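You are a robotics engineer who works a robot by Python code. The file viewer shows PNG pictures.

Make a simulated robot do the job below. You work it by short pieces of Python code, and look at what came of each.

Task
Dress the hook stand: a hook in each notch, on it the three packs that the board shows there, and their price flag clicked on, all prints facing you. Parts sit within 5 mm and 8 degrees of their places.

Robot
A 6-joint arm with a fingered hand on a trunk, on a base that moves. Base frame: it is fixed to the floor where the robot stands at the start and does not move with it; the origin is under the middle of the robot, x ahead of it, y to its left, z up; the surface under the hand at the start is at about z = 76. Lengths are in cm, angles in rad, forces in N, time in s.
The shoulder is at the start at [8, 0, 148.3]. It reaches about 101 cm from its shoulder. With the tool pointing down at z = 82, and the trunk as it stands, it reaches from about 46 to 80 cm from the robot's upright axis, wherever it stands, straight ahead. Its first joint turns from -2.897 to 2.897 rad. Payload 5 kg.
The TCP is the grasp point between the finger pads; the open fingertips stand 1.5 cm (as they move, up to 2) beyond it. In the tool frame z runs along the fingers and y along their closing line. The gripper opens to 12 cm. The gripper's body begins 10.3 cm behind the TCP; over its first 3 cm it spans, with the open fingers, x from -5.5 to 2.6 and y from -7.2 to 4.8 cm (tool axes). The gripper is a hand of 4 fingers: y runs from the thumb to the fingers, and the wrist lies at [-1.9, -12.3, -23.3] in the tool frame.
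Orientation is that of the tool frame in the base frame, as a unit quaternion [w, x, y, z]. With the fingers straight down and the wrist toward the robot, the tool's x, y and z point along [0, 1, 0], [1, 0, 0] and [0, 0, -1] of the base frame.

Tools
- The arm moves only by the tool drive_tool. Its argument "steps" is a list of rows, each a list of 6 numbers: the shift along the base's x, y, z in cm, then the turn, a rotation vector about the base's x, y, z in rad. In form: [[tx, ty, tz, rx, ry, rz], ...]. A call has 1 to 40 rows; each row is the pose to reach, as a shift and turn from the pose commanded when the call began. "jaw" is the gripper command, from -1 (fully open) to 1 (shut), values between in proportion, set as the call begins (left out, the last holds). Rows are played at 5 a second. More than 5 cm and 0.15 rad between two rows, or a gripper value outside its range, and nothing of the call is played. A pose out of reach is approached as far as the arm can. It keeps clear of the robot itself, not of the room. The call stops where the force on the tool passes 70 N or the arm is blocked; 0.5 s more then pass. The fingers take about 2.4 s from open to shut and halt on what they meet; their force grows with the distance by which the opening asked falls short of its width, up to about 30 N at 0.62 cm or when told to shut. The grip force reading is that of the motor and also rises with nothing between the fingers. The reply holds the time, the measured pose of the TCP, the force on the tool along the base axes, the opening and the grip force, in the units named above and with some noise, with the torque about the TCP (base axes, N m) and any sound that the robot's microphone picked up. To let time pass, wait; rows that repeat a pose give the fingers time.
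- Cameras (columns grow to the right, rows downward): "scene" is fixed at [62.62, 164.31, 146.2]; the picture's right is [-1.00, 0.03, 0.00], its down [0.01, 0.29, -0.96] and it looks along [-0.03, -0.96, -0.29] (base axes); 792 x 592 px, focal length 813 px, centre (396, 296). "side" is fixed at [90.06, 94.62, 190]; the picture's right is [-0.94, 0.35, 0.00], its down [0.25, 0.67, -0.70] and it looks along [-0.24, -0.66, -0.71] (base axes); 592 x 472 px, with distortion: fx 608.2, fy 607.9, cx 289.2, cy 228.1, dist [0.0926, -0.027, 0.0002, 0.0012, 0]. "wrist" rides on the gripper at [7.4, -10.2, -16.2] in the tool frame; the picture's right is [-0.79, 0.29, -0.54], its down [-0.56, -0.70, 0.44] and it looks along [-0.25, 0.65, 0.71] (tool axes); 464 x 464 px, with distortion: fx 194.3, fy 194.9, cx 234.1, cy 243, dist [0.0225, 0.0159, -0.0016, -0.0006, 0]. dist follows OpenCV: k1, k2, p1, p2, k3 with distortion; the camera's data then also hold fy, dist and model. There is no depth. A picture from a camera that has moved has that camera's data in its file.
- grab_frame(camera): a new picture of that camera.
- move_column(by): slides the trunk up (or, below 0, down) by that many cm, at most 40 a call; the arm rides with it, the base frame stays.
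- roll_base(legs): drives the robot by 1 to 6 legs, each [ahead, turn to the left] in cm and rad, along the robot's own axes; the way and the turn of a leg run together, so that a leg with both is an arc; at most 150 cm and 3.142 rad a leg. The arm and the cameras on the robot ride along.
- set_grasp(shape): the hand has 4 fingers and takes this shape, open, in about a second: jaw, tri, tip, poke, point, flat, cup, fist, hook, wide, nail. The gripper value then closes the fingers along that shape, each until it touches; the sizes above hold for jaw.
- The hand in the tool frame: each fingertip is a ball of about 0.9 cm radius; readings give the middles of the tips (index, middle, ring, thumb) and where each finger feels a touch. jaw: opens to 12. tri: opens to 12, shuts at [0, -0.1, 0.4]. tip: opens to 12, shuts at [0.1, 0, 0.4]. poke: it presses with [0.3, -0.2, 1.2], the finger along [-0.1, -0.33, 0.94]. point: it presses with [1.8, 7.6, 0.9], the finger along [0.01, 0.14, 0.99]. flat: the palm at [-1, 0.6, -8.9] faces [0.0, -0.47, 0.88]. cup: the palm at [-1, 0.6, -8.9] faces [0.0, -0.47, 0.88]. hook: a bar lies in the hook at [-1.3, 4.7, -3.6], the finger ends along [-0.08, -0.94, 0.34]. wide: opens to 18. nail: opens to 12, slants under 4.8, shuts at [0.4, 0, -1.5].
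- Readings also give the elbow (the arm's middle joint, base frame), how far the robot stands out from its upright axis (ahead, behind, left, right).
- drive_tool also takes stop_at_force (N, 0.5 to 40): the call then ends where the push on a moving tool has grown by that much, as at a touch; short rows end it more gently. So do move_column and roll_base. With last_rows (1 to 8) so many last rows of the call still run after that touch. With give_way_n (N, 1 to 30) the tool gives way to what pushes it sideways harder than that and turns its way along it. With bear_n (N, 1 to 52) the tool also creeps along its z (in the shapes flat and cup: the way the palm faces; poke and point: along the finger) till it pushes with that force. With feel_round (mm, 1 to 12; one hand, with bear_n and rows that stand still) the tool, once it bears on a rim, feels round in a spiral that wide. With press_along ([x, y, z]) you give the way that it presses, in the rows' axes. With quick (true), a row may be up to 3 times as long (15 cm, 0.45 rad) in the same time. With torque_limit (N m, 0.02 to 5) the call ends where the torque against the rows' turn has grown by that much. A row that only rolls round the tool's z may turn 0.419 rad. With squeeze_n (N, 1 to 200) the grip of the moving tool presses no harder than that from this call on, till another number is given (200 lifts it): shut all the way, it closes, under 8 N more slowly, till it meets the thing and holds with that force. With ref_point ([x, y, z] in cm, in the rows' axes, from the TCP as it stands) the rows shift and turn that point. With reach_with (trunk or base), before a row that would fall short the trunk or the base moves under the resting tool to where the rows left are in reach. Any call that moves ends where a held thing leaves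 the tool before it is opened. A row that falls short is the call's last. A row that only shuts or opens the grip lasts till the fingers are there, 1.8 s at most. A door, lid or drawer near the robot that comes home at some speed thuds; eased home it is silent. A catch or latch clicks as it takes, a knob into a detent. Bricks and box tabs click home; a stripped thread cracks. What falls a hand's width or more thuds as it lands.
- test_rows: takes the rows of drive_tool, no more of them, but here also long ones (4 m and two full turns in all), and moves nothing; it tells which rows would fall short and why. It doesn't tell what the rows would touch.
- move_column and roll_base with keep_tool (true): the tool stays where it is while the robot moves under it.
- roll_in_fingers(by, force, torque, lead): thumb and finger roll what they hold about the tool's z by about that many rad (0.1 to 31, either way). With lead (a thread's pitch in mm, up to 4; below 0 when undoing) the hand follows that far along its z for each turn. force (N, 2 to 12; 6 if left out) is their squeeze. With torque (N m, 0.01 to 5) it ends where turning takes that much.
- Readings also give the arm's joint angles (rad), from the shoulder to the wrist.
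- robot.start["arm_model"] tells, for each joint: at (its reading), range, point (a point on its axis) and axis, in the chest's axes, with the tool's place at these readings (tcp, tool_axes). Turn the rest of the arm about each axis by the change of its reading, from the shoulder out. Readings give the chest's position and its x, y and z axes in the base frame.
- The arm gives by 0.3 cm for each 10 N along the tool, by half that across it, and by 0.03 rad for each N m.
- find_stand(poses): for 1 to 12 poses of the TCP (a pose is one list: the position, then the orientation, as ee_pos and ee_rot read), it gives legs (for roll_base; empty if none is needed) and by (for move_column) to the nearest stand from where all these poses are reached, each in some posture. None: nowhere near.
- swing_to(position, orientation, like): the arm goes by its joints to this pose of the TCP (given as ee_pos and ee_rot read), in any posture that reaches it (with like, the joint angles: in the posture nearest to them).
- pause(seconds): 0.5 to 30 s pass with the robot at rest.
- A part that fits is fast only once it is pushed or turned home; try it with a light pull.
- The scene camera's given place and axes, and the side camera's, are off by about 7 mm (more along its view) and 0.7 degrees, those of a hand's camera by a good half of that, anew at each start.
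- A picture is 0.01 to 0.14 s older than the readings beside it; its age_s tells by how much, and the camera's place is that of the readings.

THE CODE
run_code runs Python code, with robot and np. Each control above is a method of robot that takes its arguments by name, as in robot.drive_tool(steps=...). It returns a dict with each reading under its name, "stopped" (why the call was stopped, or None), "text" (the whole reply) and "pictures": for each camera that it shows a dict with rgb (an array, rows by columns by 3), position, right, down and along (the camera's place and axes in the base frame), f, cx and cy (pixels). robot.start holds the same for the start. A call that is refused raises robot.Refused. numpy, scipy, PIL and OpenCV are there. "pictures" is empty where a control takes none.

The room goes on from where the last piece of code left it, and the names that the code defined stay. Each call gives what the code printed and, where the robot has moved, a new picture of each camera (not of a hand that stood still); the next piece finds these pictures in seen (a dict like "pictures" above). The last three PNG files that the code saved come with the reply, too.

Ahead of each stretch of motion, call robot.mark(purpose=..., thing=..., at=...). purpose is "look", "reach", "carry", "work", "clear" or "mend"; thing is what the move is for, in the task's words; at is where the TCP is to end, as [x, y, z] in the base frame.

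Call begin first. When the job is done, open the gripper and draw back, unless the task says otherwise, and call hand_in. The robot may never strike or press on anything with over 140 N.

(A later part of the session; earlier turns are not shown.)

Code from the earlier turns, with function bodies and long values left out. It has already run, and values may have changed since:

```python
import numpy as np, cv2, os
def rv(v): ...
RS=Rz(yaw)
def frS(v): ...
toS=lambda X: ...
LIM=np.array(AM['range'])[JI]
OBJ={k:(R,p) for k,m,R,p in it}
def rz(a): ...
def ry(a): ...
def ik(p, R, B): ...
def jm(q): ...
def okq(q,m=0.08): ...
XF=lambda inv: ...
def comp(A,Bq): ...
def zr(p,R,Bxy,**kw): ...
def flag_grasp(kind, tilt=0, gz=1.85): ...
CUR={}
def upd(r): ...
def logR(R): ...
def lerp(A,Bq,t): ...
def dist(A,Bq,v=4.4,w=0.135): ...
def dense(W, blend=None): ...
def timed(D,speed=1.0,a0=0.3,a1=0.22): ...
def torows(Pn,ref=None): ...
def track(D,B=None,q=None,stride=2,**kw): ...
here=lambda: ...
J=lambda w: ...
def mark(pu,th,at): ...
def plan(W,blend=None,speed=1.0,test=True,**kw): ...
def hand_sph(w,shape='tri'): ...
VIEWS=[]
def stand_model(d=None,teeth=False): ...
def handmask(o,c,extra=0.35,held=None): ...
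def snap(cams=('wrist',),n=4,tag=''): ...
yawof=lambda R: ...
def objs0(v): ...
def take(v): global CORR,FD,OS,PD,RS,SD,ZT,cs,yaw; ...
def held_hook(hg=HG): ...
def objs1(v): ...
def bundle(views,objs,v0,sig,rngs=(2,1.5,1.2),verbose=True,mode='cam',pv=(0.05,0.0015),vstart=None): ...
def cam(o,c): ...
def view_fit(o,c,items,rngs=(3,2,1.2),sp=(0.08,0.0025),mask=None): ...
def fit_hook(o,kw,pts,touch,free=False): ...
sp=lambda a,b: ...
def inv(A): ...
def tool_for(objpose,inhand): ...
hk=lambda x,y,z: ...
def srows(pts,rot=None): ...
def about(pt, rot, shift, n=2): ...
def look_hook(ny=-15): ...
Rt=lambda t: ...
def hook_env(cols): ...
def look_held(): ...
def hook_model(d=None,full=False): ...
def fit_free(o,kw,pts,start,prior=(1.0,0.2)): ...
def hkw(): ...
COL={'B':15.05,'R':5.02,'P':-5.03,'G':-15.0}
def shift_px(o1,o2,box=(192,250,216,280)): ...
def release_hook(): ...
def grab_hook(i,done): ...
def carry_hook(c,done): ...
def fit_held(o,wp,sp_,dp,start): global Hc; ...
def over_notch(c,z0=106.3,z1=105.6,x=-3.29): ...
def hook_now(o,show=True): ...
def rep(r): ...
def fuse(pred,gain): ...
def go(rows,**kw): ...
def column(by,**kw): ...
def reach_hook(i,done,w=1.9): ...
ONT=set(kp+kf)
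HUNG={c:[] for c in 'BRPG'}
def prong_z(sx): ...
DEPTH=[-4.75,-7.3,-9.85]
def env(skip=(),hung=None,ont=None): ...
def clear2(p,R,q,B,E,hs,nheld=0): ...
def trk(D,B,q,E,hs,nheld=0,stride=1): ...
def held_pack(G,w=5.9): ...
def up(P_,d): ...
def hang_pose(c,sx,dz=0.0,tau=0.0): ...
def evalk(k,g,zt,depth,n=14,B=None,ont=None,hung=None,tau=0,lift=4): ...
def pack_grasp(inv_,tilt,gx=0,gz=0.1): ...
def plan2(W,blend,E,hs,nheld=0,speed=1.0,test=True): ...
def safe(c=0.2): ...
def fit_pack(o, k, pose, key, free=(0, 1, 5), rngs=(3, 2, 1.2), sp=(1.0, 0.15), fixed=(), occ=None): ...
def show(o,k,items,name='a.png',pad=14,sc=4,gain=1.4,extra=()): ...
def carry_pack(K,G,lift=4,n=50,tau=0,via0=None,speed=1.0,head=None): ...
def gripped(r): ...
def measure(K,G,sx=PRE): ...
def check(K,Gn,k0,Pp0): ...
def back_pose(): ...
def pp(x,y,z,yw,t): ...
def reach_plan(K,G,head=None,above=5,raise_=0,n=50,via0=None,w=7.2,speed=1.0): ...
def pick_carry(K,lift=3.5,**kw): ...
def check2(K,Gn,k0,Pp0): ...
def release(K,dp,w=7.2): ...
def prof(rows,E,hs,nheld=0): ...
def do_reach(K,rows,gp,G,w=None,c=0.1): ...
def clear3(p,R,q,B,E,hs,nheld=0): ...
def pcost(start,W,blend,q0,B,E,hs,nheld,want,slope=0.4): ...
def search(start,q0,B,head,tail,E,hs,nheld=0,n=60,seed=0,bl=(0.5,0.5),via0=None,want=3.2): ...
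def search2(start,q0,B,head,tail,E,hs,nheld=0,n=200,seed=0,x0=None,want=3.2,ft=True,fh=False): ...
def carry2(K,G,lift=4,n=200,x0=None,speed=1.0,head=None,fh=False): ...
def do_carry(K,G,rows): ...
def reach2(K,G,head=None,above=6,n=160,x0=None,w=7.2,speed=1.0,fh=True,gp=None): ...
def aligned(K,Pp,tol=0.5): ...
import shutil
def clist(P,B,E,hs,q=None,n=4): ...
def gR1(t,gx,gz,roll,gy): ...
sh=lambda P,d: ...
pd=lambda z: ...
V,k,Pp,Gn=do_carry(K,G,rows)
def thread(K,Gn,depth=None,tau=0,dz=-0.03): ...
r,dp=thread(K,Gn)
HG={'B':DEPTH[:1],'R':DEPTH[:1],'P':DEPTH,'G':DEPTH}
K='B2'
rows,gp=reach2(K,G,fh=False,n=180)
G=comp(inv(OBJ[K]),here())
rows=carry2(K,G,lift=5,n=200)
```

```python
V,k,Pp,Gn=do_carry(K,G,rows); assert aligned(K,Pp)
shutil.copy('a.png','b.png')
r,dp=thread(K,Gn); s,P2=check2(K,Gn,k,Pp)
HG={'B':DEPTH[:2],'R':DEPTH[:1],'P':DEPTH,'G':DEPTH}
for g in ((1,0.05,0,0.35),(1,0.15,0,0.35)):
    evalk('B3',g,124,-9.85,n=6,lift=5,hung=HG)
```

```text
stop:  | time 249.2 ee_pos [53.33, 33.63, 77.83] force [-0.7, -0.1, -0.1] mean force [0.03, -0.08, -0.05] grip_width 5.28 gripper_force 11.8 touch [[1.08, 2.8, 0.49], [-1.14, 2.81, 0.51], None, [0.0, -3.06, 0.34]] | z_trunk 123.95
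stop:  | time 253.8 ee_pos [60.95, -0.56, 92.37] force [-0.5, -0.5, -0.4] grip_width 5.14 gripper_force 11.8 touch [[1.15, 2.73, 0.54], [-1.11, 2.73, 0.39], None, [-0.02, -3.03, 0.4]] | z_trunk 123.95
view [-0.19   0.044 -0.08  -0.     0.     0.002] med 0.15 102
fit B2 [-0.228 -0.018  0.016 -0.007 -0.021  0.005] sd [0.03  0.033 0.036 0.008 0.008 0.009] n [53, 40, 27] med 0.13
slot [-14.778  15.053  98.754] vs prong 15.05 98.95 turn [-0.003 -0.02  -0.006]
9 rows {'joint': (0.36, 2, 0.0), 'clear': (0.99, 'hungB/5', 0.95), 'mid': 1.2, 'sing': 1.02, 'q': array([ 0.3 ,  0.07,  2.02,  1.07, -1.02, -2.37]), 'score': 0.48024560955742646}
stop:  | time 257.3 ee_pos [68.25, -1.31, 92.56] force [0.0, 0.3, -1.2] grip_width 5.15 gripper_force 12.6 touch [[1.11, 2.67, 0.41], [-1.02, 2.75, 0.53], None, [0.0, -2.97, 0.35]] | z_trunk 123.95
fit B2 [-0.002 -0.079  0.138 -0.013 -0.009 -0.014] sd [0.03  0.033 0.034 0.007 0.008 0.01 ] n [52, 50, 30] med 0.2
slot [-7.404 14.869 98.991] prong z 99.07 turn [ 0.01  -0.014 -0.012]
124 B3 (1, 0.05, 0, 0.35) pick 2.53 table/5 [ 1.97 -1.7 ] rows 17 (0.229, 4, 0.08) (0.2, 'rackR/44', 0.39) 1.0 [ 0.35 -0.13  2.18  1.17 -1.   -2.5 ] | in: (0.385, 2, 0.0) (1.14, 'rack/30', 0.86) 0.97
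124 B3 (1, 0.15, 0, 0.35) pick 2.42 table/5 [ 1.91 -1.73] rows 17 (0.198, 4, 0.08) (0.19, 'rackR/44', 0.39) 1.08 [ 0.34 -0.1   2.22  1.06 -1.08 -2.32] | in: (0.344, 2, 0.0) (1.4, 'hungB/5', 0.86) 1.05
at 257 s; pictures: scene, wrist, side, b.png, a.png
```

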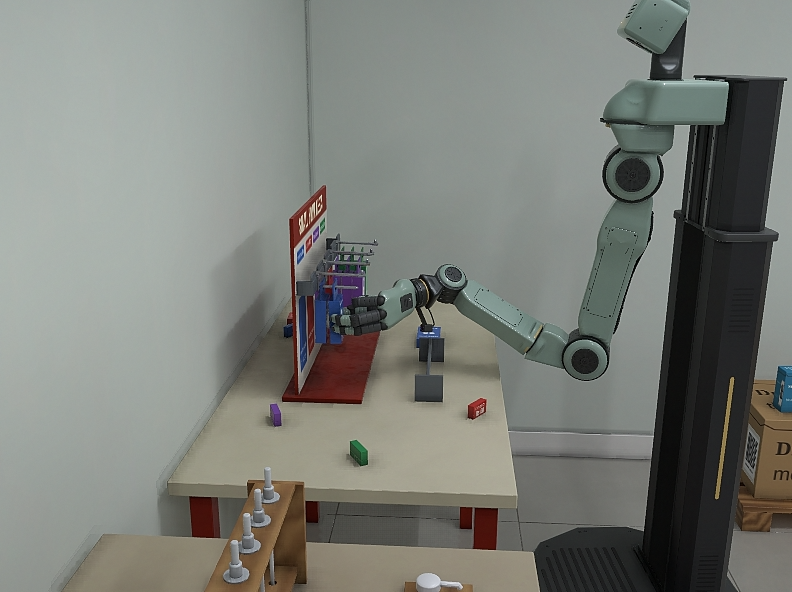

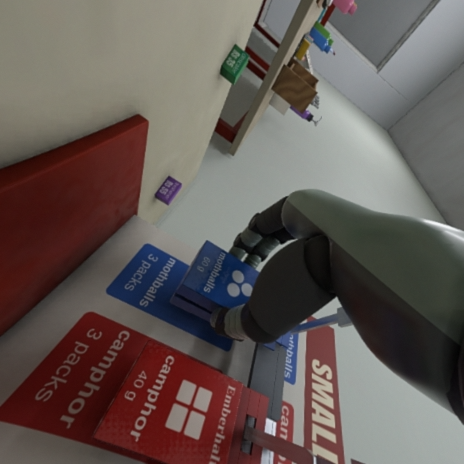

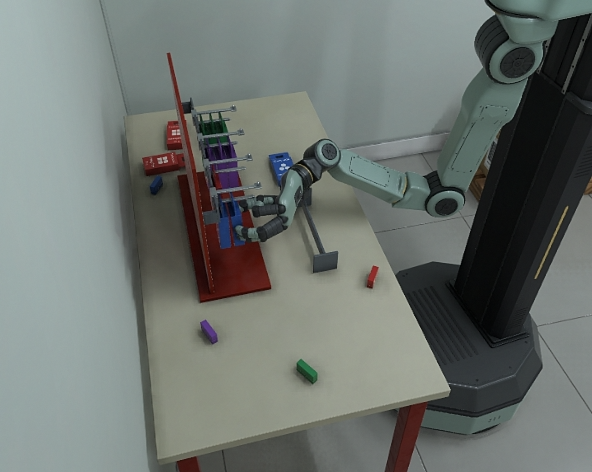

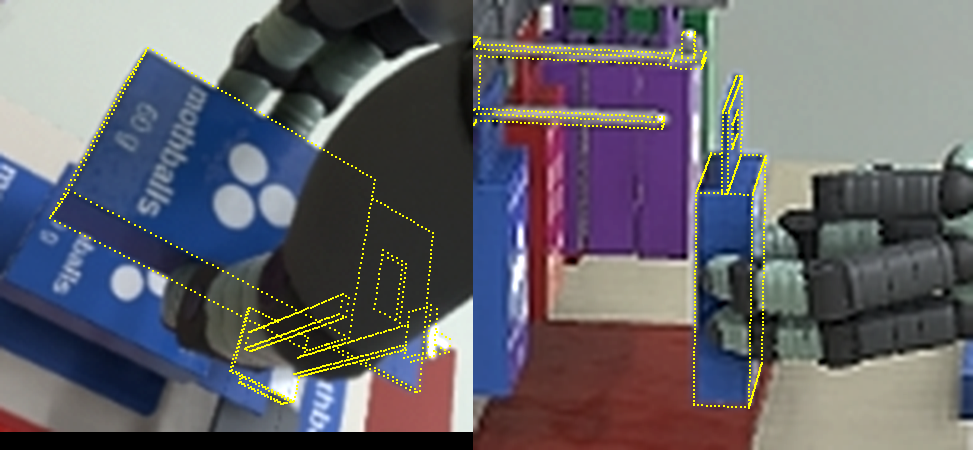

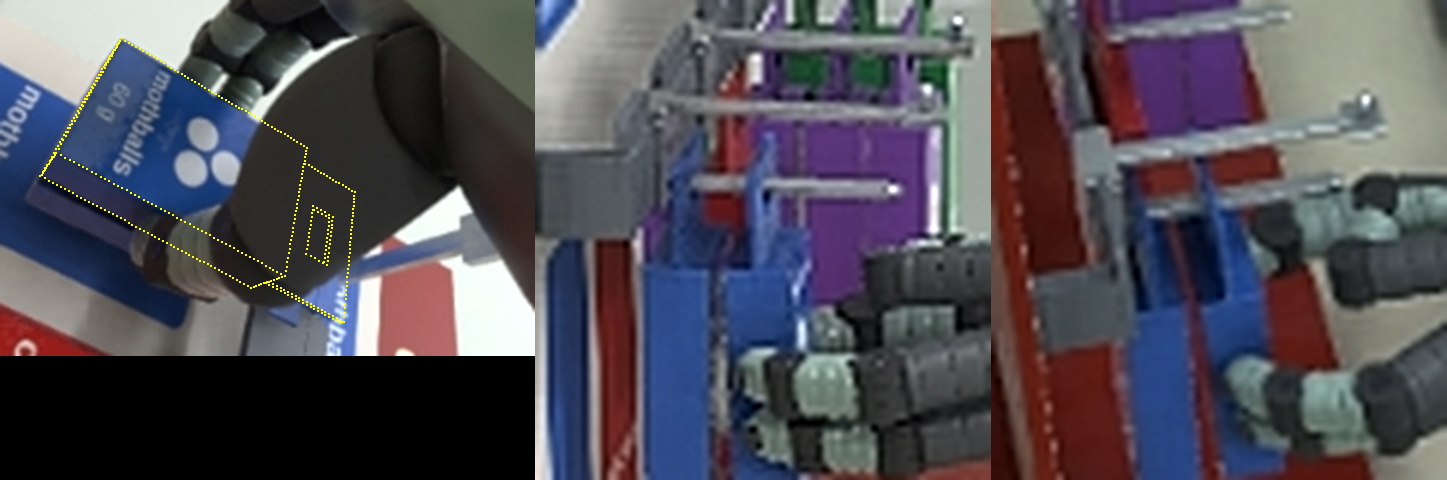

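```python
r=release(K,dp)
K='B3'; G=pack_grasp(1,0.12,0,0.35)
rows,gp=reach2(K,G,fh=True,n=240,x0=[0,0,3,0,0,0])
```

```text
stop:  | time 258.9 ee_pos [68.26, -1.32, 92.57] force [0.0, 0.1, -0.3] mean force [0.08, -0.08, -0.2] grip_width 7.22 gripper_force 0.0 | z_trunk 123.95
cost 0.02 [ 0.36  0.72  0.67  0.    0.01 -0.01  0.    0.    0.    0.    0.    0.    1.21 -0.49  0.14  0.18  0.17 -0.14]
20 rows {'joint': (0.161, 2, 0.42), 'clear': (0.58, 'hungB/15', 0.0), 'mid': 1.9, 'sing': 1.02, 'q': array([ 0.93,  0.23,  1.93,  0.54, -1.73, -0.58]), 'score': 0.7494615174372576}
[-9 15 93] 0.6 hungB/15 | [-11  15  93] 1.5 hungB/5 | [-14  15  93] 3.9 hungB/5 | [-17  13  92] 4.9 column | [-18  11  92] 4.0 column | [-19   8  91] 3.9 column | [-20   6  90] 4.0 self | [-21   3  90] 3.5 self | [-22   1  89] 2.9 self | [-22  -1  88] 2.5 self | [-23  -4  88] 2.1 self | [-23  -6  87] 1.9 self | [-24  -8  87] 1.9 self | [-25 -10  86] 2.0 self | [-25 -13  85] 2.1 self | [-26 -15  84] 2.4 self | [-26 -16  82] 2.6 self | [-26 -17  80] 1.3 B3/5 | [-26 -17  79] 0.6 B3/15 | [-26 -17  78] 0.6 B3/15
at 259 s; pictures: scene, wrist, side
```

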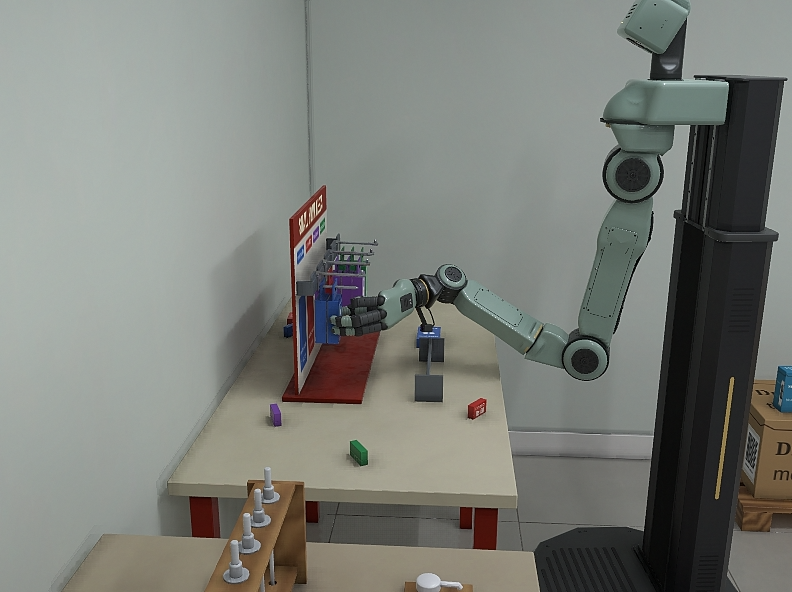

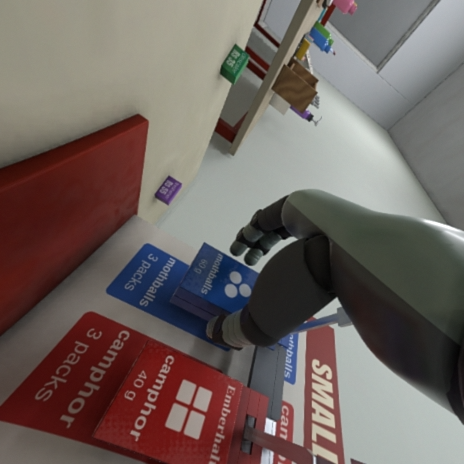

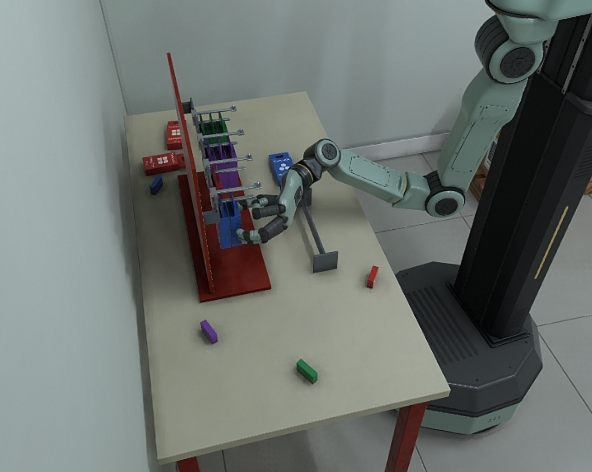

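```python
do_reach(K,rows,gp,G)
G=comp(inv(OBJ[K]),here()); rows=carry2(K,G,lift=7,n=260,x0=[1,0,3,0,0,0],fh=True)
```

```text
stop:  | time 263.3 ee_pos [46.68, -31.58, 77.87] force [0.4, -0.1, 0.9] grip_width 7.23 gripper_force 0.0 | z_trunk 123.95
grasp error [ 0.01  -0.008  0.014]
cost 0.02 [ 1.15 -7.22  1.79 -0.12 -0.06  0.08  0.44  0.83 -0.27  0.09  0.07 -0.05  0.31  0.74  0.77 -0.14 -0.14  0.11]
20 rows {'joint': (0.23, 2, 0.76), 'clear': (1.15, 'self', 0.35), 'mid': 1.1, 'sing': 1.04, 'q': array([ 0.34, -0.11,  2.21,  1.09, -1.06, -2.37]), 'score': 0.45969357657833426}
[-26 -17  79] 2.2 table/44 | [-26 -17  81] 2.5 self | [-26 -16  83] 2.2 self | [-26 -16  85] 1.8 self | [-25 -15  86] 1.5 self | [-24 -14  87] 1.3 self | [-24 -12  88] 1.2 self | [-23 -11  89] 1.2 self | [-23 -10  89] 1.5 self | [-22  -8  90] 1.9 self | [-21  -5  90] 2.5 self | [-21  -3  91] 3.2 self | [-20   1  91] 3.9 self | [-20   4  91] 3.4 studR/43 | [-19   8  92] 3.6 column | [-18  12  92] 3.0 studB/43 | [-18  14  92] 2.6 studB/43 | [-17  16  92] 2.2 studB/42 | [-16  15  92] 1.6 studB/42 | [-15  15  92] 1.3 studB/42
at 263 s; pictures: scene, wrist, side
```

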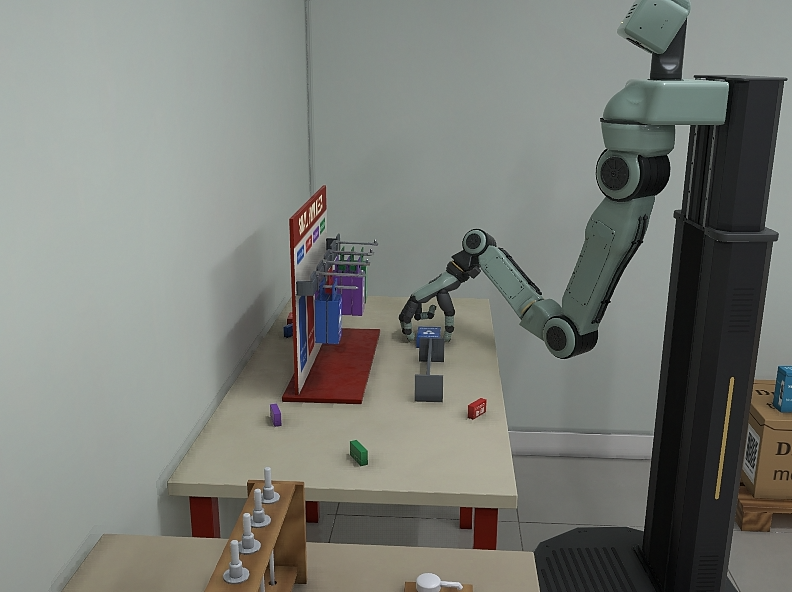

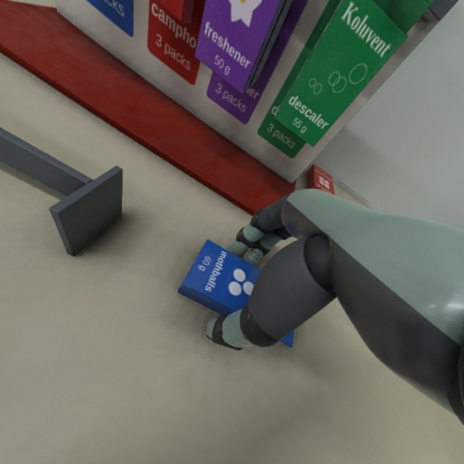

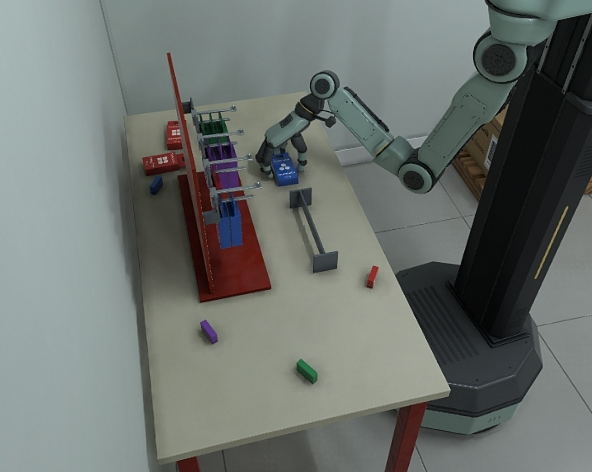

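```python
V,k,Pp,Gn=do_carry(K,G,rows); assert aligned(K,Pp)
shutil.copy('a.png','b.png')
r,dp=thread(K,Gn); s,P2=check2(K,Gn,k,Pp)
```

```text
stop:  | time 264.6 ee_pos [46.7, -31.57, 77.86] force [-0.2, -0.3, 0.3] mean force [0.27, -0.03, 0.01] grip_width 5.27 gripper_force 11.9 touch [[1.06, 2.75, 0.49], [-1.08, 2.74, 0.5], None, [0.03, -3.08, 0.26]] | z_trunk 123.95
stop:  | time 269.0 ee_pos [60.82, -0.64, 92.18] force [0.1, -0.8, -0.7] grip_width 5.11 gripper_force 12.4 touch [[1.09, 2.71, 0.49], [-1.11, 2.64, 0.48], None, [-0.03, -3.1, 0.45]] | z_trunk 123.95
view [-0.11  -0.016 -0.108 -0.002  0.001  0.001] med 0.15 101
fit B3 [-0.127 -0.05   0.314 -0.022 -0.014  0.007] sd [0.027 0.038 0.04  0.009 0.008 0.01 ] n [51, 40, 26] med 0.14
slot [-15.071  14.992  98.748] vs prong 15.05 98.95 turn [-0.005 -0.012 -0.02 ]
7 rows {'joint': (0.356, 2, 0.0), 'clear': (0.75, 'hungB/15', 0.95), 'mid': 0.9, 'sing': 1.06, 'q': array([ 0.32,  0.02,  2.08,  1.09, -1.06, -2.36]), 'score': 0.35980632275334695}
stop:  | time 271.6 ee_pos [66.02, -1.02, 92.3] force [-0.3, 0.6, 0.1] grip_width 5.11 gripper_force 11.8 touch [[1.1, 2.7, 0.52], [-1.14, 2.68, 0.44], None, [-0.04, -3.09, 0.38]] | z_trunk 123.95
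fit B3 [-0.191 -0.116  0.17   0.01   0.008 -0.013] sd [0.036 0.032 0.033 0.008 0.007 0.009] n [49, 47, 31] med 0.12
slot [-9.806 14.844 98.692] prong z 99.01 turn [0.014 0.004 0.007]
at 272 s; pictures: scene, wrist, side, b.png, a.png
```

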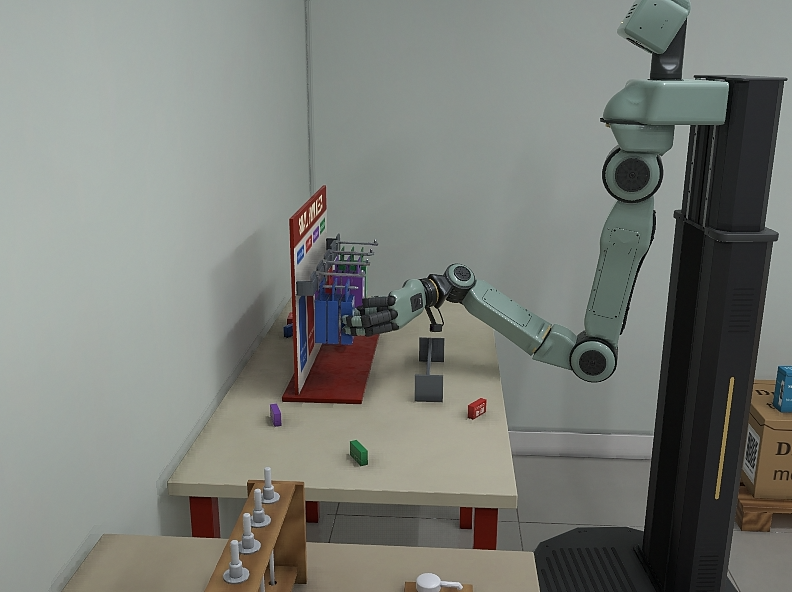

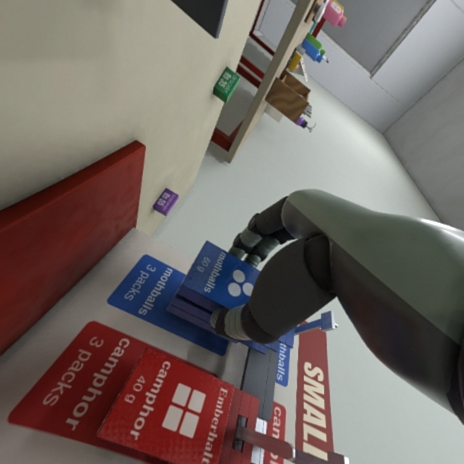

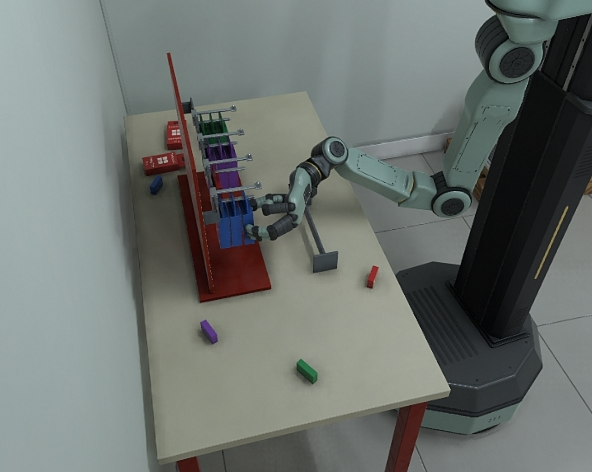

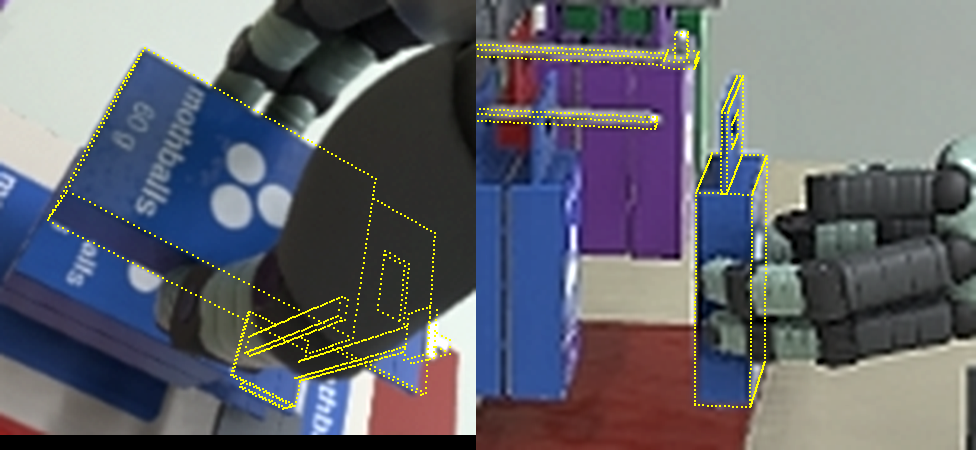

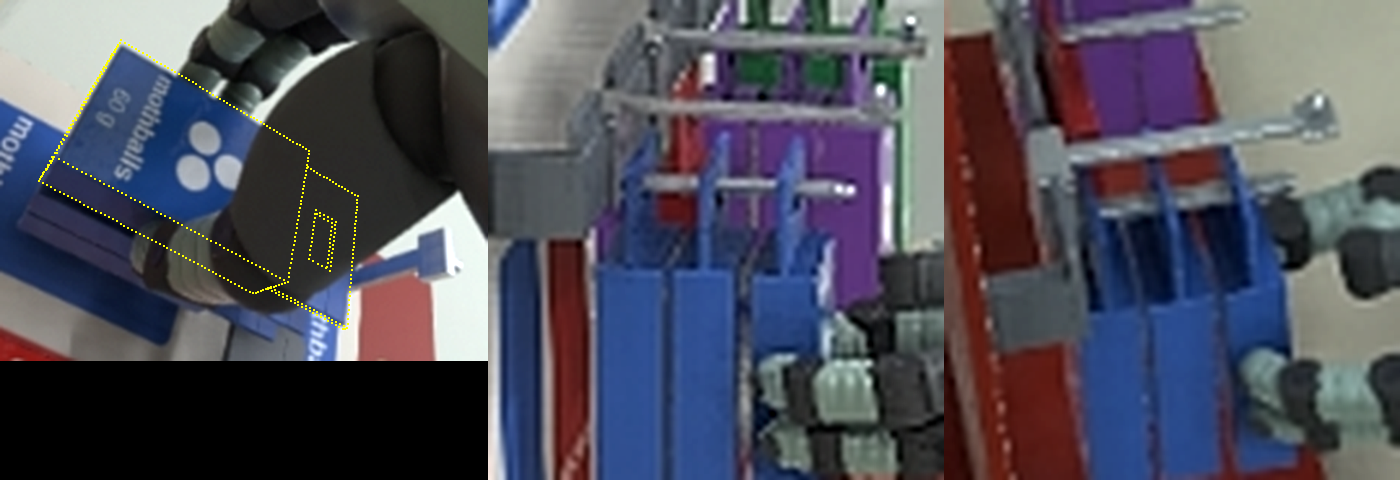

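```python
r=release(K,dp)
print(r['stands out'], r['robot x, y, heading'])
o=[o for o in VIEWS if o.get('tag')=='over G3'][0]
k=cam(o,'side')
for nm,u,z in [('pallet corner floor',(893,312),0),('pallet edge floor',(950,400),0),('pallet top',(890,280),14)]: print(nm,k.hit(np.array(u)/2-0.25,z))
k=cam(o,'scene')
for nm,u,z in [('pallet foot',(1476,1058),0),('pallet foot2',(1537,1062),0),('leg front right',(932,1058),0),('leg back right',(625,1047),0)]: print(nm,k.hit(np.array(u)/2-0.25,z),toS(k.hit(np.array(u)/2-0.25,z)))
k=cam(o,'wrist')
for nm,u,z in [('pallet corner',(517,730),0),('pallet far',(705,815),0),('pallet wall end',(520,690),0)]: print(nm,k.hit(np.array(u)/2-0.25,z))
k=cam(o,'side'); print('base outline at z 25?',[np.round(k.hit(np.array(u)/2-0.25,25)[:2],1) for u in [(800,538),(865,523),(1078,680),(1030,785),(950,808),(862,795)]])
print('table corners',frS([-43.3,-57,0]),frS([-43.3,57.7,0]))
for K_ in ('R2','R3','B','P','G','R'): print(K_,toS(OBJ[K_][1]),round(yawof(RS.T@OBJ[K_][0]),3),OBJ[K_][1])
```

```text
stop:  | time 273.0 ee_pos [66.07, -1.03, 92.29] force [0.1, -1.2, 0.3] mean force [0.09, 0.05, 0.02] grip_width 7.26 gripper_force 0.1 | z_trunk 123.95
[68.5, 29.6, 33.8, 33.8] [-0.31, -0.13, -0.004]
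pallet corner floor [ -61.975 -101.447    0.   ]
pallet edge floor [-57.768 -69.13    0.   ]
pallet top [-56.058 -97.622  14.   ]
pallet foot [-57.071 -61.444   0.   ] [-126.419  -57.718    0.   ]
pallet foot2 [-66.399 -60.005   0.   ] [-135.846  -57.26     0.   ]
leg front right [ 30.777 -64.164   0.   ] [-38.767 -51.251   0.   ]
leg back right [ 80.353 -68.901   0.   ] [ 11.033 -50.786   0.   ]
pallet corner [-58.808 -60.861   0.   ]
pallet far [-172.564  -51.145    0.   ]
pallet wall end [-58.94  -72.784   0.   ]
base outline at z 25? [array([  5.8, -25.4]), array([ -6.7, -24.6]), array([-21.4,  15.8]), array([-3.5, 28.9]), array([ 9.5, 28.3]), array([20.4, 22.3])]
table corners [ 25.668 -69.409   0.   ] [37.643 44.665  0.   ]
R2 [  7.382 -29.052  77.078] -3.085 [ 78.991 -46.904  77.078]
R3 [  1.328 -40.836  77.078] -1.678 [ 71.739 -57.992  77.078]
B [  9.478 -19.794  75.899] -0.508 [ 82.042 -37.916  75.899]
P [ 2.737 32.397 75.899] 0.38 [80.787 14.693 75.899]
G [-15.631  47.228  75.899] 0.542 [64.068 31.361 75.899]
R [-37.555  26.281  75.899] -0.595 [40.076 12.817 75.899]
at 273 s; pictures: scene, wrist, side
```

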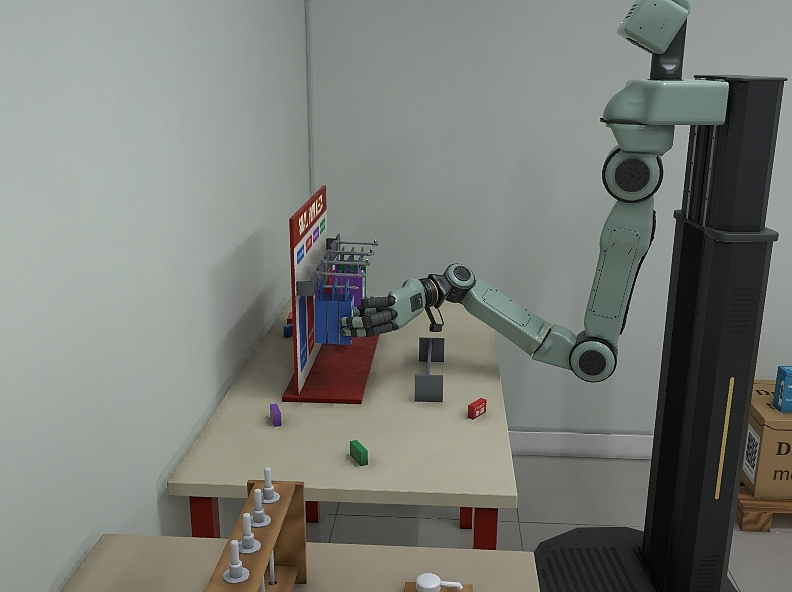

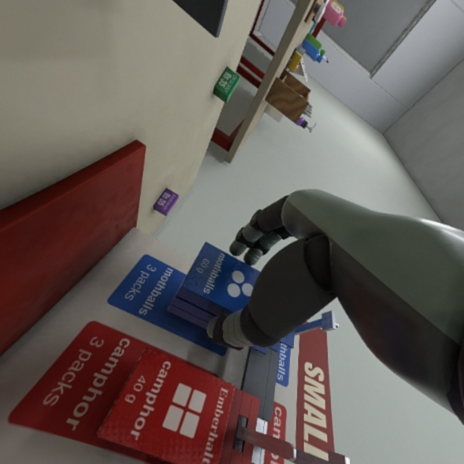

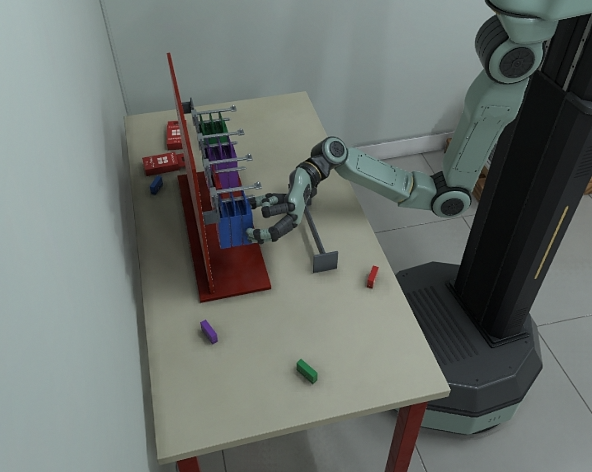

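```python
def fgrasp(kind,tilt=0,roll=0,gz=1.85,gy=0):
    R0={'t':np.array([[0,1.,0],[1,0,0],[0,0,-1]]),'wr':np.diag([-1.,1,-1]),'wl':np.diag([1.,-1,-1])}[kind]
    R=R0@ry(tilt)@rv(np.array([roll,0,0])); return R,np.array([0,gy,gz])-R@np.array([0,-0.08,0.42])
for kd in ('t','wr','wl'):
    for tl,ro in ((0,0),(0.3,0),(0,0.3)):
        R,p=fgrasp(kd,tl,ro); print(kd,tl,ro,'wrist in flag frame',(p+R@[-1.9,-12.3,-23.3]).round(1))
STUD=lambda c:(RS.copy(),frS([-12.94,COL[c],101.9]))
```

```text
t 0 0 wrist in flag frame [-12.2  -1.9  25.6]
t 0.3 0 wrist in flag frame [-12.2  -8.8  23.9]
t 0 0.3 wrist in flag frame [-4.7 -1.9 28.1]
wr 0 0 wrist in flag frame [  1.9 -12.2  25.6]
wr 0.3 0 wrist in flag frame [  8.8 -12.2  23.9]
wr 0 0.3 wrist in flag frame [ 1.9 -4.7 28.1]
wl 0 0 wrist in flag frame [-1.9 12.2 25.6]
wl 0.3 0 wrist in flag frame [-8.8 12.2 23.9]
wl 0 0.3 wrist in flag frame [-1.9  4.7 28.1]
at 273 s; pictures: none, as the robot has not moved
```

```python
FULL={'B':DEPTH,'R':DEPTH,'P':DEPTH,'G':DEPTH}
def tip_sph(w):
    S=hand_sph(w).copy(); h=w/2+0.9
    S[0,0]=0.1; S[1,0]=0.45; S[2,0]=0.8
    S[5:8]=[(-1.1,-0.9,-6.3,0.9),(-1.2,1,-4.6,1.0),(-1.3,3.3,-4.6,1.1)]; S[8]=(-1.3,3.6,-7,1.1)
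    return S
def ok(P,B,E,hs):
    so=[q for q in ik(P[1],P[0],B) if q[4]<0]
    if not so: return -9,'reach'
    q=so[0]; m=jm(q); m[2]=min(m[2],q[2]-0.35); c,k=clear2(P[1],P[0],q,B,E,hs)
    v=[(m.min()/0.12,'j%d'%m.argmin()),(c/0.8,k),((abs(q[4])-0.15)/0.2,'sing')]; return min(v)
Er=env(ont={'B','R','P','G'},hung={'B':DEPTH,'R':DEPTH[:1],'P':DEPTH,'G':DEPTH},skip=('hungR','tabsR','hungP','hungB'))
Ef=env(ont=set(),hung=FULL); Efs={c:env(ont=set(),hung=FULL,skip=('stud'+c,'arm'+c)) for c in 'BRPG'}
ZS=(112,118,124,130,136,142,148,154)
def zr(poses,B2,zs=ZS):
    out=[]
    for z in zs:
        v=min(ok(P,(*B2,z),E_,h_) for P,E_,h_ in poses)
        if v[0]>=1: out.append(z)
    return out
def report(B2):
    print('stand',B2,'S',toS(np.array([*B2[:2],0]))[:2].round(1),'leg gap',round(np.hypot(B2[0]-30.8,B2[1]+64)-3,1))
    for K_,iv,ts in (('R2',0,(0.15,0.3,0.4)),('R3',1,(0.05,0.15))):
        print('  ',K_,{t:zr([(comp(OBJ[K_],pack_grasp(iv,t,0,.35)),Er,hand_sph(7.2))]+[(comp(hang_pose('R',s_),pack_grasp(iv,t,0,.35)),Er,hand_sph(6)) for s_ in (-17.5,-8)],B2) for t in ts})
    for c in 'RGP':
        print('  ',c,{ro:(zr([(comp(OBJ[c],fgrasp('t',0,ro,1.95)),Ef,hand_sph(3.2))],B2),zr([(up(comp(STUD(c),fgrasp('t',0,ro,1.95)),d),Efs[c],hand_sph(3.2)) for d in (0,3)],B2)) for ro in (0,-0.25)})
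    print('   B',{tl:(zr([(comp(OBJ['B'],fgrasp('wr',tl,0,1.85)),Ef,tip_sph(6.2))],B2),zr([(up(comp(STUD('B'),fgrasp('wr',tl,0,1.85)),d),Efs['B'],tip_sph(6.2)) for d in (0,3)],B2)) for tl in (0,-0.3,-0.6)})
for B2 in ((0,0,0),(2,-24,-0.5),(4,-22,-0.3),(6,-26,-0.4),(10,-30,-0.4)): report(B2)
```

```text
stand (0, 0, 0) S [-76.1   9.3] leg gap 68.0
   R2 {0.15: [], 0.3: [], 0.4: []}
   R3 {0.05: [], 0.15: []}
   R {0: ([130, 136, 142, 148, 154], [142, 148, 154]), -0.25: ([130, 136, 142, 148, 154], [136, 142, 148, 154])}
   G {0: ([118, 124, 130, 136, 142, 148, 154], [142, 148, 154]), -0.25: ([118, 124, 130, 136, 142, 148], [130, 136, 142, 148, 154])}
   P {0: ([112, 118, 124, 130, 136, 142], [142, 148, 154]), -0.25: ([118, 124, 130, 136, 142], [130, 136, 142, 148, 154])}
   B {0: ([], []), -0.3: ([], []), -0.6: ([], [154])}
stand (2, -24, -0.5) S [-71.6 -14.3] leg gap 46.3
   R2 {0.15: [], 0.3: [118], 0.4: [118, 124]}
   R3 {0.05: [118, 124], 0.15: [124]}
   R {0: ([142, 148, 154], [142, 148, 154]), -0.25: ([142, 148], [136, 142, 148, 154])}
   G {0: ([112, 118, 124], [148, 154]), -0.25: ([112, 118, 124, 130, 136], [136, 142, 148, 154])}
   P {0: ([], [148, 154]), -0.25: ([112, 118, 124, 130], [136, 142, 148, 154])}
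   B {0: ([118, 124], []), -0.3: ([], [154]), -0.6: ([], [148, 154])}
stand (4, -22, -0.3) S [-69.8 -12.1] leg gap 46.8
   R2 {0.15: [], 0.3: [118, 124], 0.4: [118, 124]}
   R3 {0.05: [], 0.15: []}
   R {0: ([142, 148, 154], [148, 154]), -0.25: ([142, 148], [136, 142, 148, 154])}
   G {0: ([112, 118, 124, 130, 136], [148, 154]), -0.25: ([112, 118, 124, 130, 136, 142], [142, 148, 154])}
   P {0: ([], [148, 154]), -0.25: ([118, 124, 130, 136], [142, 148, 154])}
   B {0: ([124], []), -0.3: ([], []), -0.6: ([], [148, 154])}
stand (6, -26, -0.4) S [-67.4 -15.9] leg gap 42.4
   R2 {0.15: [], 0.3: [118, 124, 130], 0.4: [130, 136]}
   R3 {0.05: [], 0.15: []}
   R {0: ([142, 148, 154], [148, 154]), -0.25: ([142, 148], [136, 142, 148, 154])}
   G {0: ([112, 118, 124, 130], [148, 154]), -0.25: ([112, 118, 124, 130, 136], [148, 154])}
   P {0: ([], [148, 154]), -0.25: ([118, 124, 130, 136], [142, 148, 154])}
   B {0: ([124, 130], []), -0.3: ([], [154]), -0.6: ([], [148, 154])}
stand (10, -30, -0.4) S [-63.  -19.4] leg gap 36.9
   R2 {0.15: [], 0.3: [], 0.4: []}
   R3 {0.05: [], 0.15: []}
   R {0: ([142, 148], [148, 154]), -0.25: ([142], [136, 142, 148, 154])}
   G {0: ([112, 118, 124, 130], [148, 154]), -0.25: ([112, 118, 124, 130, 136], [])}
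   P {0: ([], [148, 154]), -0.25: ([124, 130, 136], [148, 154])}
   B {0: ([130, 136, 142], [154]), -0.3: ([], [148, 154]), -0.6: ([], [142, 148, 154])}
at 273 s; pictures: none, as the robot has not moved
```

```python
for B2 in ((2,-24,-0.5),(3,-28,-0.6),(5,-30,-0.7)):
    print(B2,toS(np.array([*B2[:2],0]))[:2].round(1))
    for tl in (0,-0.15,-0.3):
        g=fgrasp('wr',tl,0,1.85)
        for z in (124,132): print('  pick',tl,z,clist(comp(OBJ['B'],g),(*B2,z),Ef,tip_sph(6.0),n=3))
        for z in (150,156): print('  set ',tl,z,clist(up(comp(STUD('B'),g),2),(*B2,z),Efs['B'],tip_sph(6.0),n=2))
print(LIM)
```

```text
(2, -24, -0.5) [-71.6 -14.3]
  pick 0 124 table/0 0.91 board/30 1.87 wall/14 2.13 q [-0.2   1.04  0.49  0.63 -1.36 -1.34]
  pick 0 132 no reach
  set  0 150 studR/15 5.16 tabsB/0 5.45 q [-0.76  0.56  1.48  0.61 -1.74 -1.01]
  set  0 156 studR/15 5.16 tabsB/0 5.45 q [-0.76  0.52  1.37  0.6  -1.62 -1.09]
  pick -0.15 124 table/0 0.89 board/31 1.36 bar/37 2.87 q [-0.21  0.86  0.87  0.57 -1.39 -1.31]
  pick -0.15 132 table/0 0.89 board/31 1.36 bar/37 2.88 q [-0.21  0.9   0.55  0.62 -1.16 -1.47]
  set  -0.15 150 studR/15 5.16 tabsB/0 5.44 q [-0.78  0.48  1.62  0.54 -1.68 -1.06]
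  set  -0.15 156 studR/15 5.16 tabsB/0 5.44 q [-0.78  0.43  1.51  0.54 -1.55 -1.14]
  pick -0.3 124 board/28 -0.15 table/0 0.88 bar/32 1.45 q [-0.23  0.74  1.08  0.52 -1.34 -1.32]
  pick -0.3 132 board/28 -0.15 table/0 0.88 bar/32 1.45 q [-0.23  0.73  0.86  0.56 -1.15 -1.45]
  set  -0.3 150 studR/15 5.16 tabsB/0 5.42 q [-0.81  0.4   1.73  0.47 -1.59 -1.11]
  set  -0.3 156 studR/15 5.16 tabsB/0 5.42 q [-0.81  0.35  1.63  0.48 -1.45 -1.19]
(3, -28, -0.6) [-70.2 -18.2]
  pick 0 124 table/0 0.91 board/30 1.87 wall/14 2.13 q [-0.36  0.92  0.73  0.6  -1.42 -1.22]
  pick 0 132 no reach
  set  0 150 studR/15 5.16 tabsB/0 5.45 q [-0.94  0.58  1.45  0.58 -1.69 -0.96]
  set  0 156 studR/15 5.16 tabsB/0 5.45 q [-0.94  0.54  1.34  0.57 -1.56 -1.04]
  pick -0.15 124 table/0 0.89 board/31 1.36 bar/38 3.24 q [-0.38  0.79  0.99  0.54 -1.4  -1.22]
  pick -0.15 132 table/0 0.89 board/31 1.36 bar/38 3.23 q [-0.38  0.8   0.74  0.58 -1.2  -1.35]
  set  -0.15 150 studR/15 5.16 tabsB/0 5.44 q [-0.97  0.5   1.58  0.5  -1.63 -1.  ]
  set  -0.15 156 studR/15 5.16 tabsB/0 5.44 q [-0.97  0.46  1.48  0.5  -1.49 -1.07]
  pick -0.3 124 board/28 -0.15 table/0 0.88 bar/32 1.45 q [-0.4   0.69  1.18  0.49 -1.35 -1.24]
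  pick -0.3 132 board/28 -0.15 table/0 0.88 bar/32 1.45 q [-0.4   0.67  0.97  0.52 -1.16 -1.35]
  set  -0.3 150 studR/15 5.16 tabsB/0 5.42 q [-1.    0.43  1.69  0.43 -1.54 -1.05]
  set  -0.3 156 studR/15 5.16 tabsB/0 5.42 q [-1.    0.38  1.59  0.43 -1.4  -1.12]
(5, -30, -0.7) [-68. -20.]
  pick 0 124 table/0 0.91 board/30 1.87 wall/14 2.13 q [-0.49  0.84  0.9   0.59 -1.47 -1.15]
  pick 0 132 table/0 0.91 board/30 1.87 wall/14 2.13 q [-0.49  0.86  0.61  0.62 -1.25 -1.3 ]
  set  0 150 studR/15 5.16 tabsB/0 5.45 q [-1.09  0.57  1.47  0.56 -1.67 -0.91]
  set  0 156 studR/15 5.16 tabsB/0 5.45 q [-1.09  0.52  1.36  0.56 -1.54 -0.99]
  pick -0.15 124 table/0 0.89 board/31 1.36 plate/15 3.29 q [-0.51  0.73  1.12  0.53 -1.44 -1.16]
  pick -0.15 132 table/0 0.89 board/31 1.36 plate/15 3.29 q [-0.51  0.71  0.91  0.55 -1.25 -1.27]
  set  -0.15 150 studR/15 5.16 tabsB/0 5.44 q [-1.12  0.49  1.59  0.48 -1.61 -0.96]
  set  -0.15 156 studR/15 5.16 tabsB/0 5.44 q [-1.12  0.45  1.49  0.48 -1.47 -1.03]
  pick -0.3 124 board/28 -0.15 table/0 0.88 bar/32 1.45 q [-0.54  0.63  1.28  0.46 -1.37 -1.19]
  pick -0.3 132 board/28 -0.15 table/0 0.88 bar/32 1.45 q [-0.54  0.6   1.09  0.49 -1.18 -1.29]
  set  -0.3 150 studR/15 5.16 tabsB/0 5.42 q [-1.16  0.42  1.7   0.39 -1.53 -1.  ]
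  set  -0.3 156 studR/15 5.16 tabsB/0 5.42 q [-1.16  0.37  1.6   0.4  -1.38 -1.06]
[[-2.862  2.862]
 [-1.152  2.164]
 [ 0.035  2.566]
 [-2.862  2.862]
 [-2.007  2.007]
 [-3.002  3.002]]
at 273 s; pictures: none, as the robot has not moved
```

```python
def best(poses,B2,zs):
    r=[(min(ok(P,(*B2,z),E_,h_) for P,E_,h_ in poses),z) for z in zs]; b=max(r,key=lambda a:min(a[0][0],2)); g=[z for v,z in r if v[0]>=1]
    return '%s' % ((min(g),max(g)),) if g else 'X(%.1f %s @%d)'%(b[0][0],b[0][1],b[1])
ZF=range(112,157,2)
def report(B2):
    print('stand',B2,'S',toS(np.array([*B2[:2],0]))[:2].round(1),'leg gap',round(np.hypot(B2[0]-30.8,B2[1]+64)-3,1))
    for K_,iv,ts in (('R2',0,(0.2,0.3,0.4)),('R3',1,(0.05,0.15))):
        print('  ',K_,{t:(best([(comp(OBJ[K_],pack_grasp(iv,t,0,.35)),Er,hand_sph(7.2))],B2,ZF),best([(comp(hang_pose('R',s_),pack_grasp(iv,t,0,.35)),Er,hand_sph(6)) for s_ in (-16.5,-8)],B2,ZF)) for t in ts})
    for c in 'RGP':
        print('  ',c,{ro:(best([(comp(OBJ[c],fgrasp('t',0,ro,1.95)),Ef,hand_sph(3.2))],B2,ZF),best([(up(comp(STUD(c),fgrasp('t',0,ro,1.95)),d),Efs[c],hand_sph(3.2)) for d in (0,3)],B2,ZF)) for ro in (0,-0.2)})
    print('   B',{tl:(best([(comp(OBJ['B'],fgrasp('wr',tl,0,1.85)),Ef,tip_sph(6.0))],B2,ZF),best([(up(comp(STUD('B'),fgrasp('wr',tl,0,1.85)),d),Efs['B'],tip_sph(6.0)) for d in (0,3)],B2,ZF)) for tl in (0,-0.15)})
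for B2 in ((2,-24,-0.5),(2,-27,-0.5),(3,-28,-0.6),(3,-26,-0.8),(1,-30,-0.3),(4,-27,-1.0)): report(B2)
```

```text
stand (2, -24, -0.5) S [-71.6 -14.3] leg gap 46.3
   R2 {0.2: ('(112, 112)', '(116, 152)'), 0.3: ('(112, 122)', '(114, 138)'), 0.4: ('(112, 126)', '(116, 142)')}
   R3 {0.05: ('(112, 146)', '(118, 156)'), 0.15: ('(112, 144)', '(120, 156)')}
   R {0: ('(138, 154)', '(142, 156)'), -0.2: ('(138, 150)', '(134, 156)')}
   G {0: ('(112, 128)', '(144, 156)'), -0.2: ('(112, 134)', '(136, 156)')}
   P {0: ('X(0.5 studB/37 @114)', '(144, 156)'), -0.2: ('(112, 130)', '(136, 156)')}
   B {0: ('(116, 124)', 'X(0.6 self @156)'), -0.15: ('(116, 132)', '(156, 156)')}
stand (2, -27, -0.5) S [-71.3 -17.3] leg gap 43.9
   R2 {0.2: ('(112, 118)', '(116, 150)'), 0.3: ('(114, 124)', '(114, 136)'), 0.4: ('(112, 130)', '(116, 140)')}
   R3 {0.05: ('(114, 148)', '(116, 128)'), 0.15: ('(114, 146)', '(118, 134)')}
   R {0: ('(136, 152)', '(142, 156)'), -0.2: ('(136, 148)', '(134, 156)')}
   G {0: ('(112, 122)', '(144, 156)'), -0.2: ('(112, 130)', '(136, 156)')}
   P {0: ('X(-0.1 studB/37 @112)', '(144, 156)'), -0.2: ('(118, 126)', '(136, 156)')}
   B {0: ('(116, 126)', '(156, 156)'), -0.15: ('(116, 134)', '(154, 156)')}
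stand (3, -28, -0.6) S [-70.2 -18.2] leg gap 42.5
   R2 {0.2: ('(116, 122)', '(114, 150)'), 0.3: ('(116, 128)', '(116, 136)'), 0.4: ('(114, 132)', '(116, 140)')}
   R3 {0.05: ('(116, 150)', '(116, 128)'), 0.15: ('(116, 148)', '(118, 134)')}
   R {0: ('(136, 150)', '(142, 156)'), -0.2: ('(136, 146)', '(134, 156)')}
   G {0: ('(112, 120)', '(144, 156)'), -0.2: ('(112, 128)', '(136, 156)')}
   P {0: ('X(-0.5 studB/37 @112)', '(144, 156)'), -0.2: ('(122, 126)', '(136, 156)')}
   B {0: ('(116, 128)', '(154, 156)'), -0.15: ('(116, 136)', '(152, 156)')}
stand (3, -26, -0.8) S [-70.4 -16.2] leg gap 44.1
   R2 {0.2: ('(112, 118)', '(114, 150)'), 0.3: ('(114, 124)', '(114, 136)'), 0.4: ('(112, 130)', '(116, 140)')}
   R3 {0.05: ('(114, 148)', '(116, 128)'), 0.15: ('(114, 146)', '(116, 134)')}
   R {0: ('(136, 150)', '(142, 156)'), -0.2: ('(136, 142)', '(134, 156)')}
   G {0: ('(112, 120)', '(144, 156)'), -0.2: ('(112, 128)', '(136, 156)')}
   P {0: ('X(-0.4 studB/37 @112)', '(142, 156)'), -0.2: ('(118, 124)', '(136, 156)')}
   B {0: ('(116, 126)', '(154, 156)'), -0.15: ('(114, 134)', '(152, 156)')}
stand (1, -30, -0.3) S [-71.9 -20.4] leg gap 42.2
   R2 {0.2: ('(114, 118)', '(114, 130)'), 0.3: ('(114, 126)', '(114, 136)'), 0.4: ('(112, 130)', '(116, 140)')}
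   R3 {0.05: ('(114, 148)', '(116, 128)'), 0.15: ('(114, 146)', '(116, 134)')}
   R {0: ('(136, 150)', '(142, 156)'), -0.2: ('(136, 146)', '(134, 156)')}
   G {0: ('(112, 118)', '(144, 156)'), -0.2: ('(112, 126)', '(136, 156)')}
   P {0: ('X(-0.6 studB/37 @112)', '(142, 156)'), -0.2: ('(118, 124)', '(136, 156)')}
   B {0: ('(116, 126)', '(154, 156)'), -0.15: ('(114, 134)', '(152, 156)')}
stand (4, -27, -1.0) S [-69.3 -17.1] leg gap 42.7
   R2 {0.2: ('(114, 120)', '(114, 130)'), 0.3: ('(114, 126)', '(114, 134)'), 0.4: ('(112, 130)', '(114, 138)')}
   R3 {0.05: ('(114, 148)', '(116, 128)'), 0.15: ('(114, 148)', '(116, 134)')}
   R {0: ('X(-0.7 column @128)', '(142, 156)'), -0.2: ('X(-1.9 column @132)', '(134, 156)')}
   G {0: ('X(0.8 j2 @112)', '(144, 156)'), -0.2: ('(112, 124)', '(136, 156)')}
   P {0: ('X(-9.0 reach @112)', '(142, 156)'), -0.2: ('(118, 120)', '(136, 156)')}
   B {0: ('(114, 126)', '(152, 156)'), -0.15: ('(114, 134)', '(150, 156)')}
at 273 s; pictures: none, as the robot has not moved
```

```python
B2=(2.8,-25.5,-0.58); K='R2'; G=pack_grasp(0,0.35,0,0.35); gp=comp(OBJ[K],G)
print(clist(gp,(*B2,124),env(ont=ONT-{K}),hand_sph(7.2)))
Tb=lambda B:(rz(B[2]),np.array([B[0],B[1],0.]))
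def sweep(P,B0,legs,E,hs):
    rel=comp(inv(Tb(B0)),P); x,y,h=B0[:3]; q=[q for q in ik(P[1],P[0],B0) if q[4]<0][0]; out=[]
    for a,t in legs:
        m=(99,)
        for i in range(20):
            h+=t/40; x+=a/20*np.cos(h); y+=a/20*np.sin(h); h+=t/40; Pw=comp(Tb((x,y,h)),rel); c=clear3(Pw[1],Pw[0],q,(x,y,h,B0[3]),E,hs)[0]
            if c<m[0]: m=(round(c,1),clist(Pw,(x,y,h,B0[3]),E,hs,q,1).split(' q')[0])
        out.append(m)
    return out,Pw,q
phi=np.arctan2(B2[1],B2[0]); legs=[[0,phi],[float(np.hypot(*B2[:2])),0],[0,B2[2]-phi]]; print(legs)
for sx_,sy_,z_,f in ((-26,-42,92,1),(-25,-42,92,0.6),(-27,-40,92,0.6),(-26,-40,93,0.4)):
    Rend=comp(Tb(B2),comp(inv(Tb(CUR['B'])),here()))[0]
    Pe=(lerp((Rend,gp[1]),gp,f)[0],frS([sx_,sy_,z_])); P0=comp(Tb(CUR['B']),comp(inv(Tb(B2)),Pe))
    o_,Pw,q=sweep(P0,CUR['B'],legs,env(),hand_sph(7.2)); print(sx_,sy_,z_,f,toS(P0[1]).round(1),'rot',np.linalg.norm(logR(P0[0].T@CUR['R'])).round(2),o_,q.round(2),np.round(clear2(P0[1],P0[0],q,CUR['B'],env(),hand_sph(7.2))[0],1))
```

```text
table/0 0.21 fB/6 1.06 plate/1 2.11 board/4 2.56 q [-0.15  0.92  0.69  0.72 -1.58 -2.05]
[[0, -1.4614305383942259], [25.653264899423622, 0], [0, 0.8814305383942259]]
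-26 -42 92 1 [-24.4  11.8  92. ] rot 1.24 [(8.0, 'table/33 8.00'), (22.5, 'table/5 21.99'), (8.4, 'table/33 8.45')] [ 0.36  0.51  1.95  1.19 -2.45 -1.61] -3.0
-25 -42 92 0.6 [-23.5  12.3  92. ] rot 0.74 [(7.6, 'rack/0 7.59'), (21.5, 'table/0 20.98'), (8.7, 'table/33 8.70')] [ 0.48  0.26  2.25  1.12 -2.07 -1.83] -0.4
-27 -40 92 0.6 [-26.3  12.9  92. ] rot 0.74 [(7.6, 'rack/0 7.59'), (20.8, 'table/0 20.35'), (9.3, 'table/33 9.34')] [ 0.49  0.21  2.33  1.15 -2.09 -1.81] -0.7
-26 -40 93 0.4 [-25.5  13.5  93. ] rot 0.49 [(8.5, 'rack/0 8.53'), (21.0, 'table/0 20.53'), (11.8, 'table/33 11.76')] [ 0.52  0.06  2.42  1.12 -1.85 -1.95] 1.4
at 273 s; pictures: none, as the robot has not moved
```

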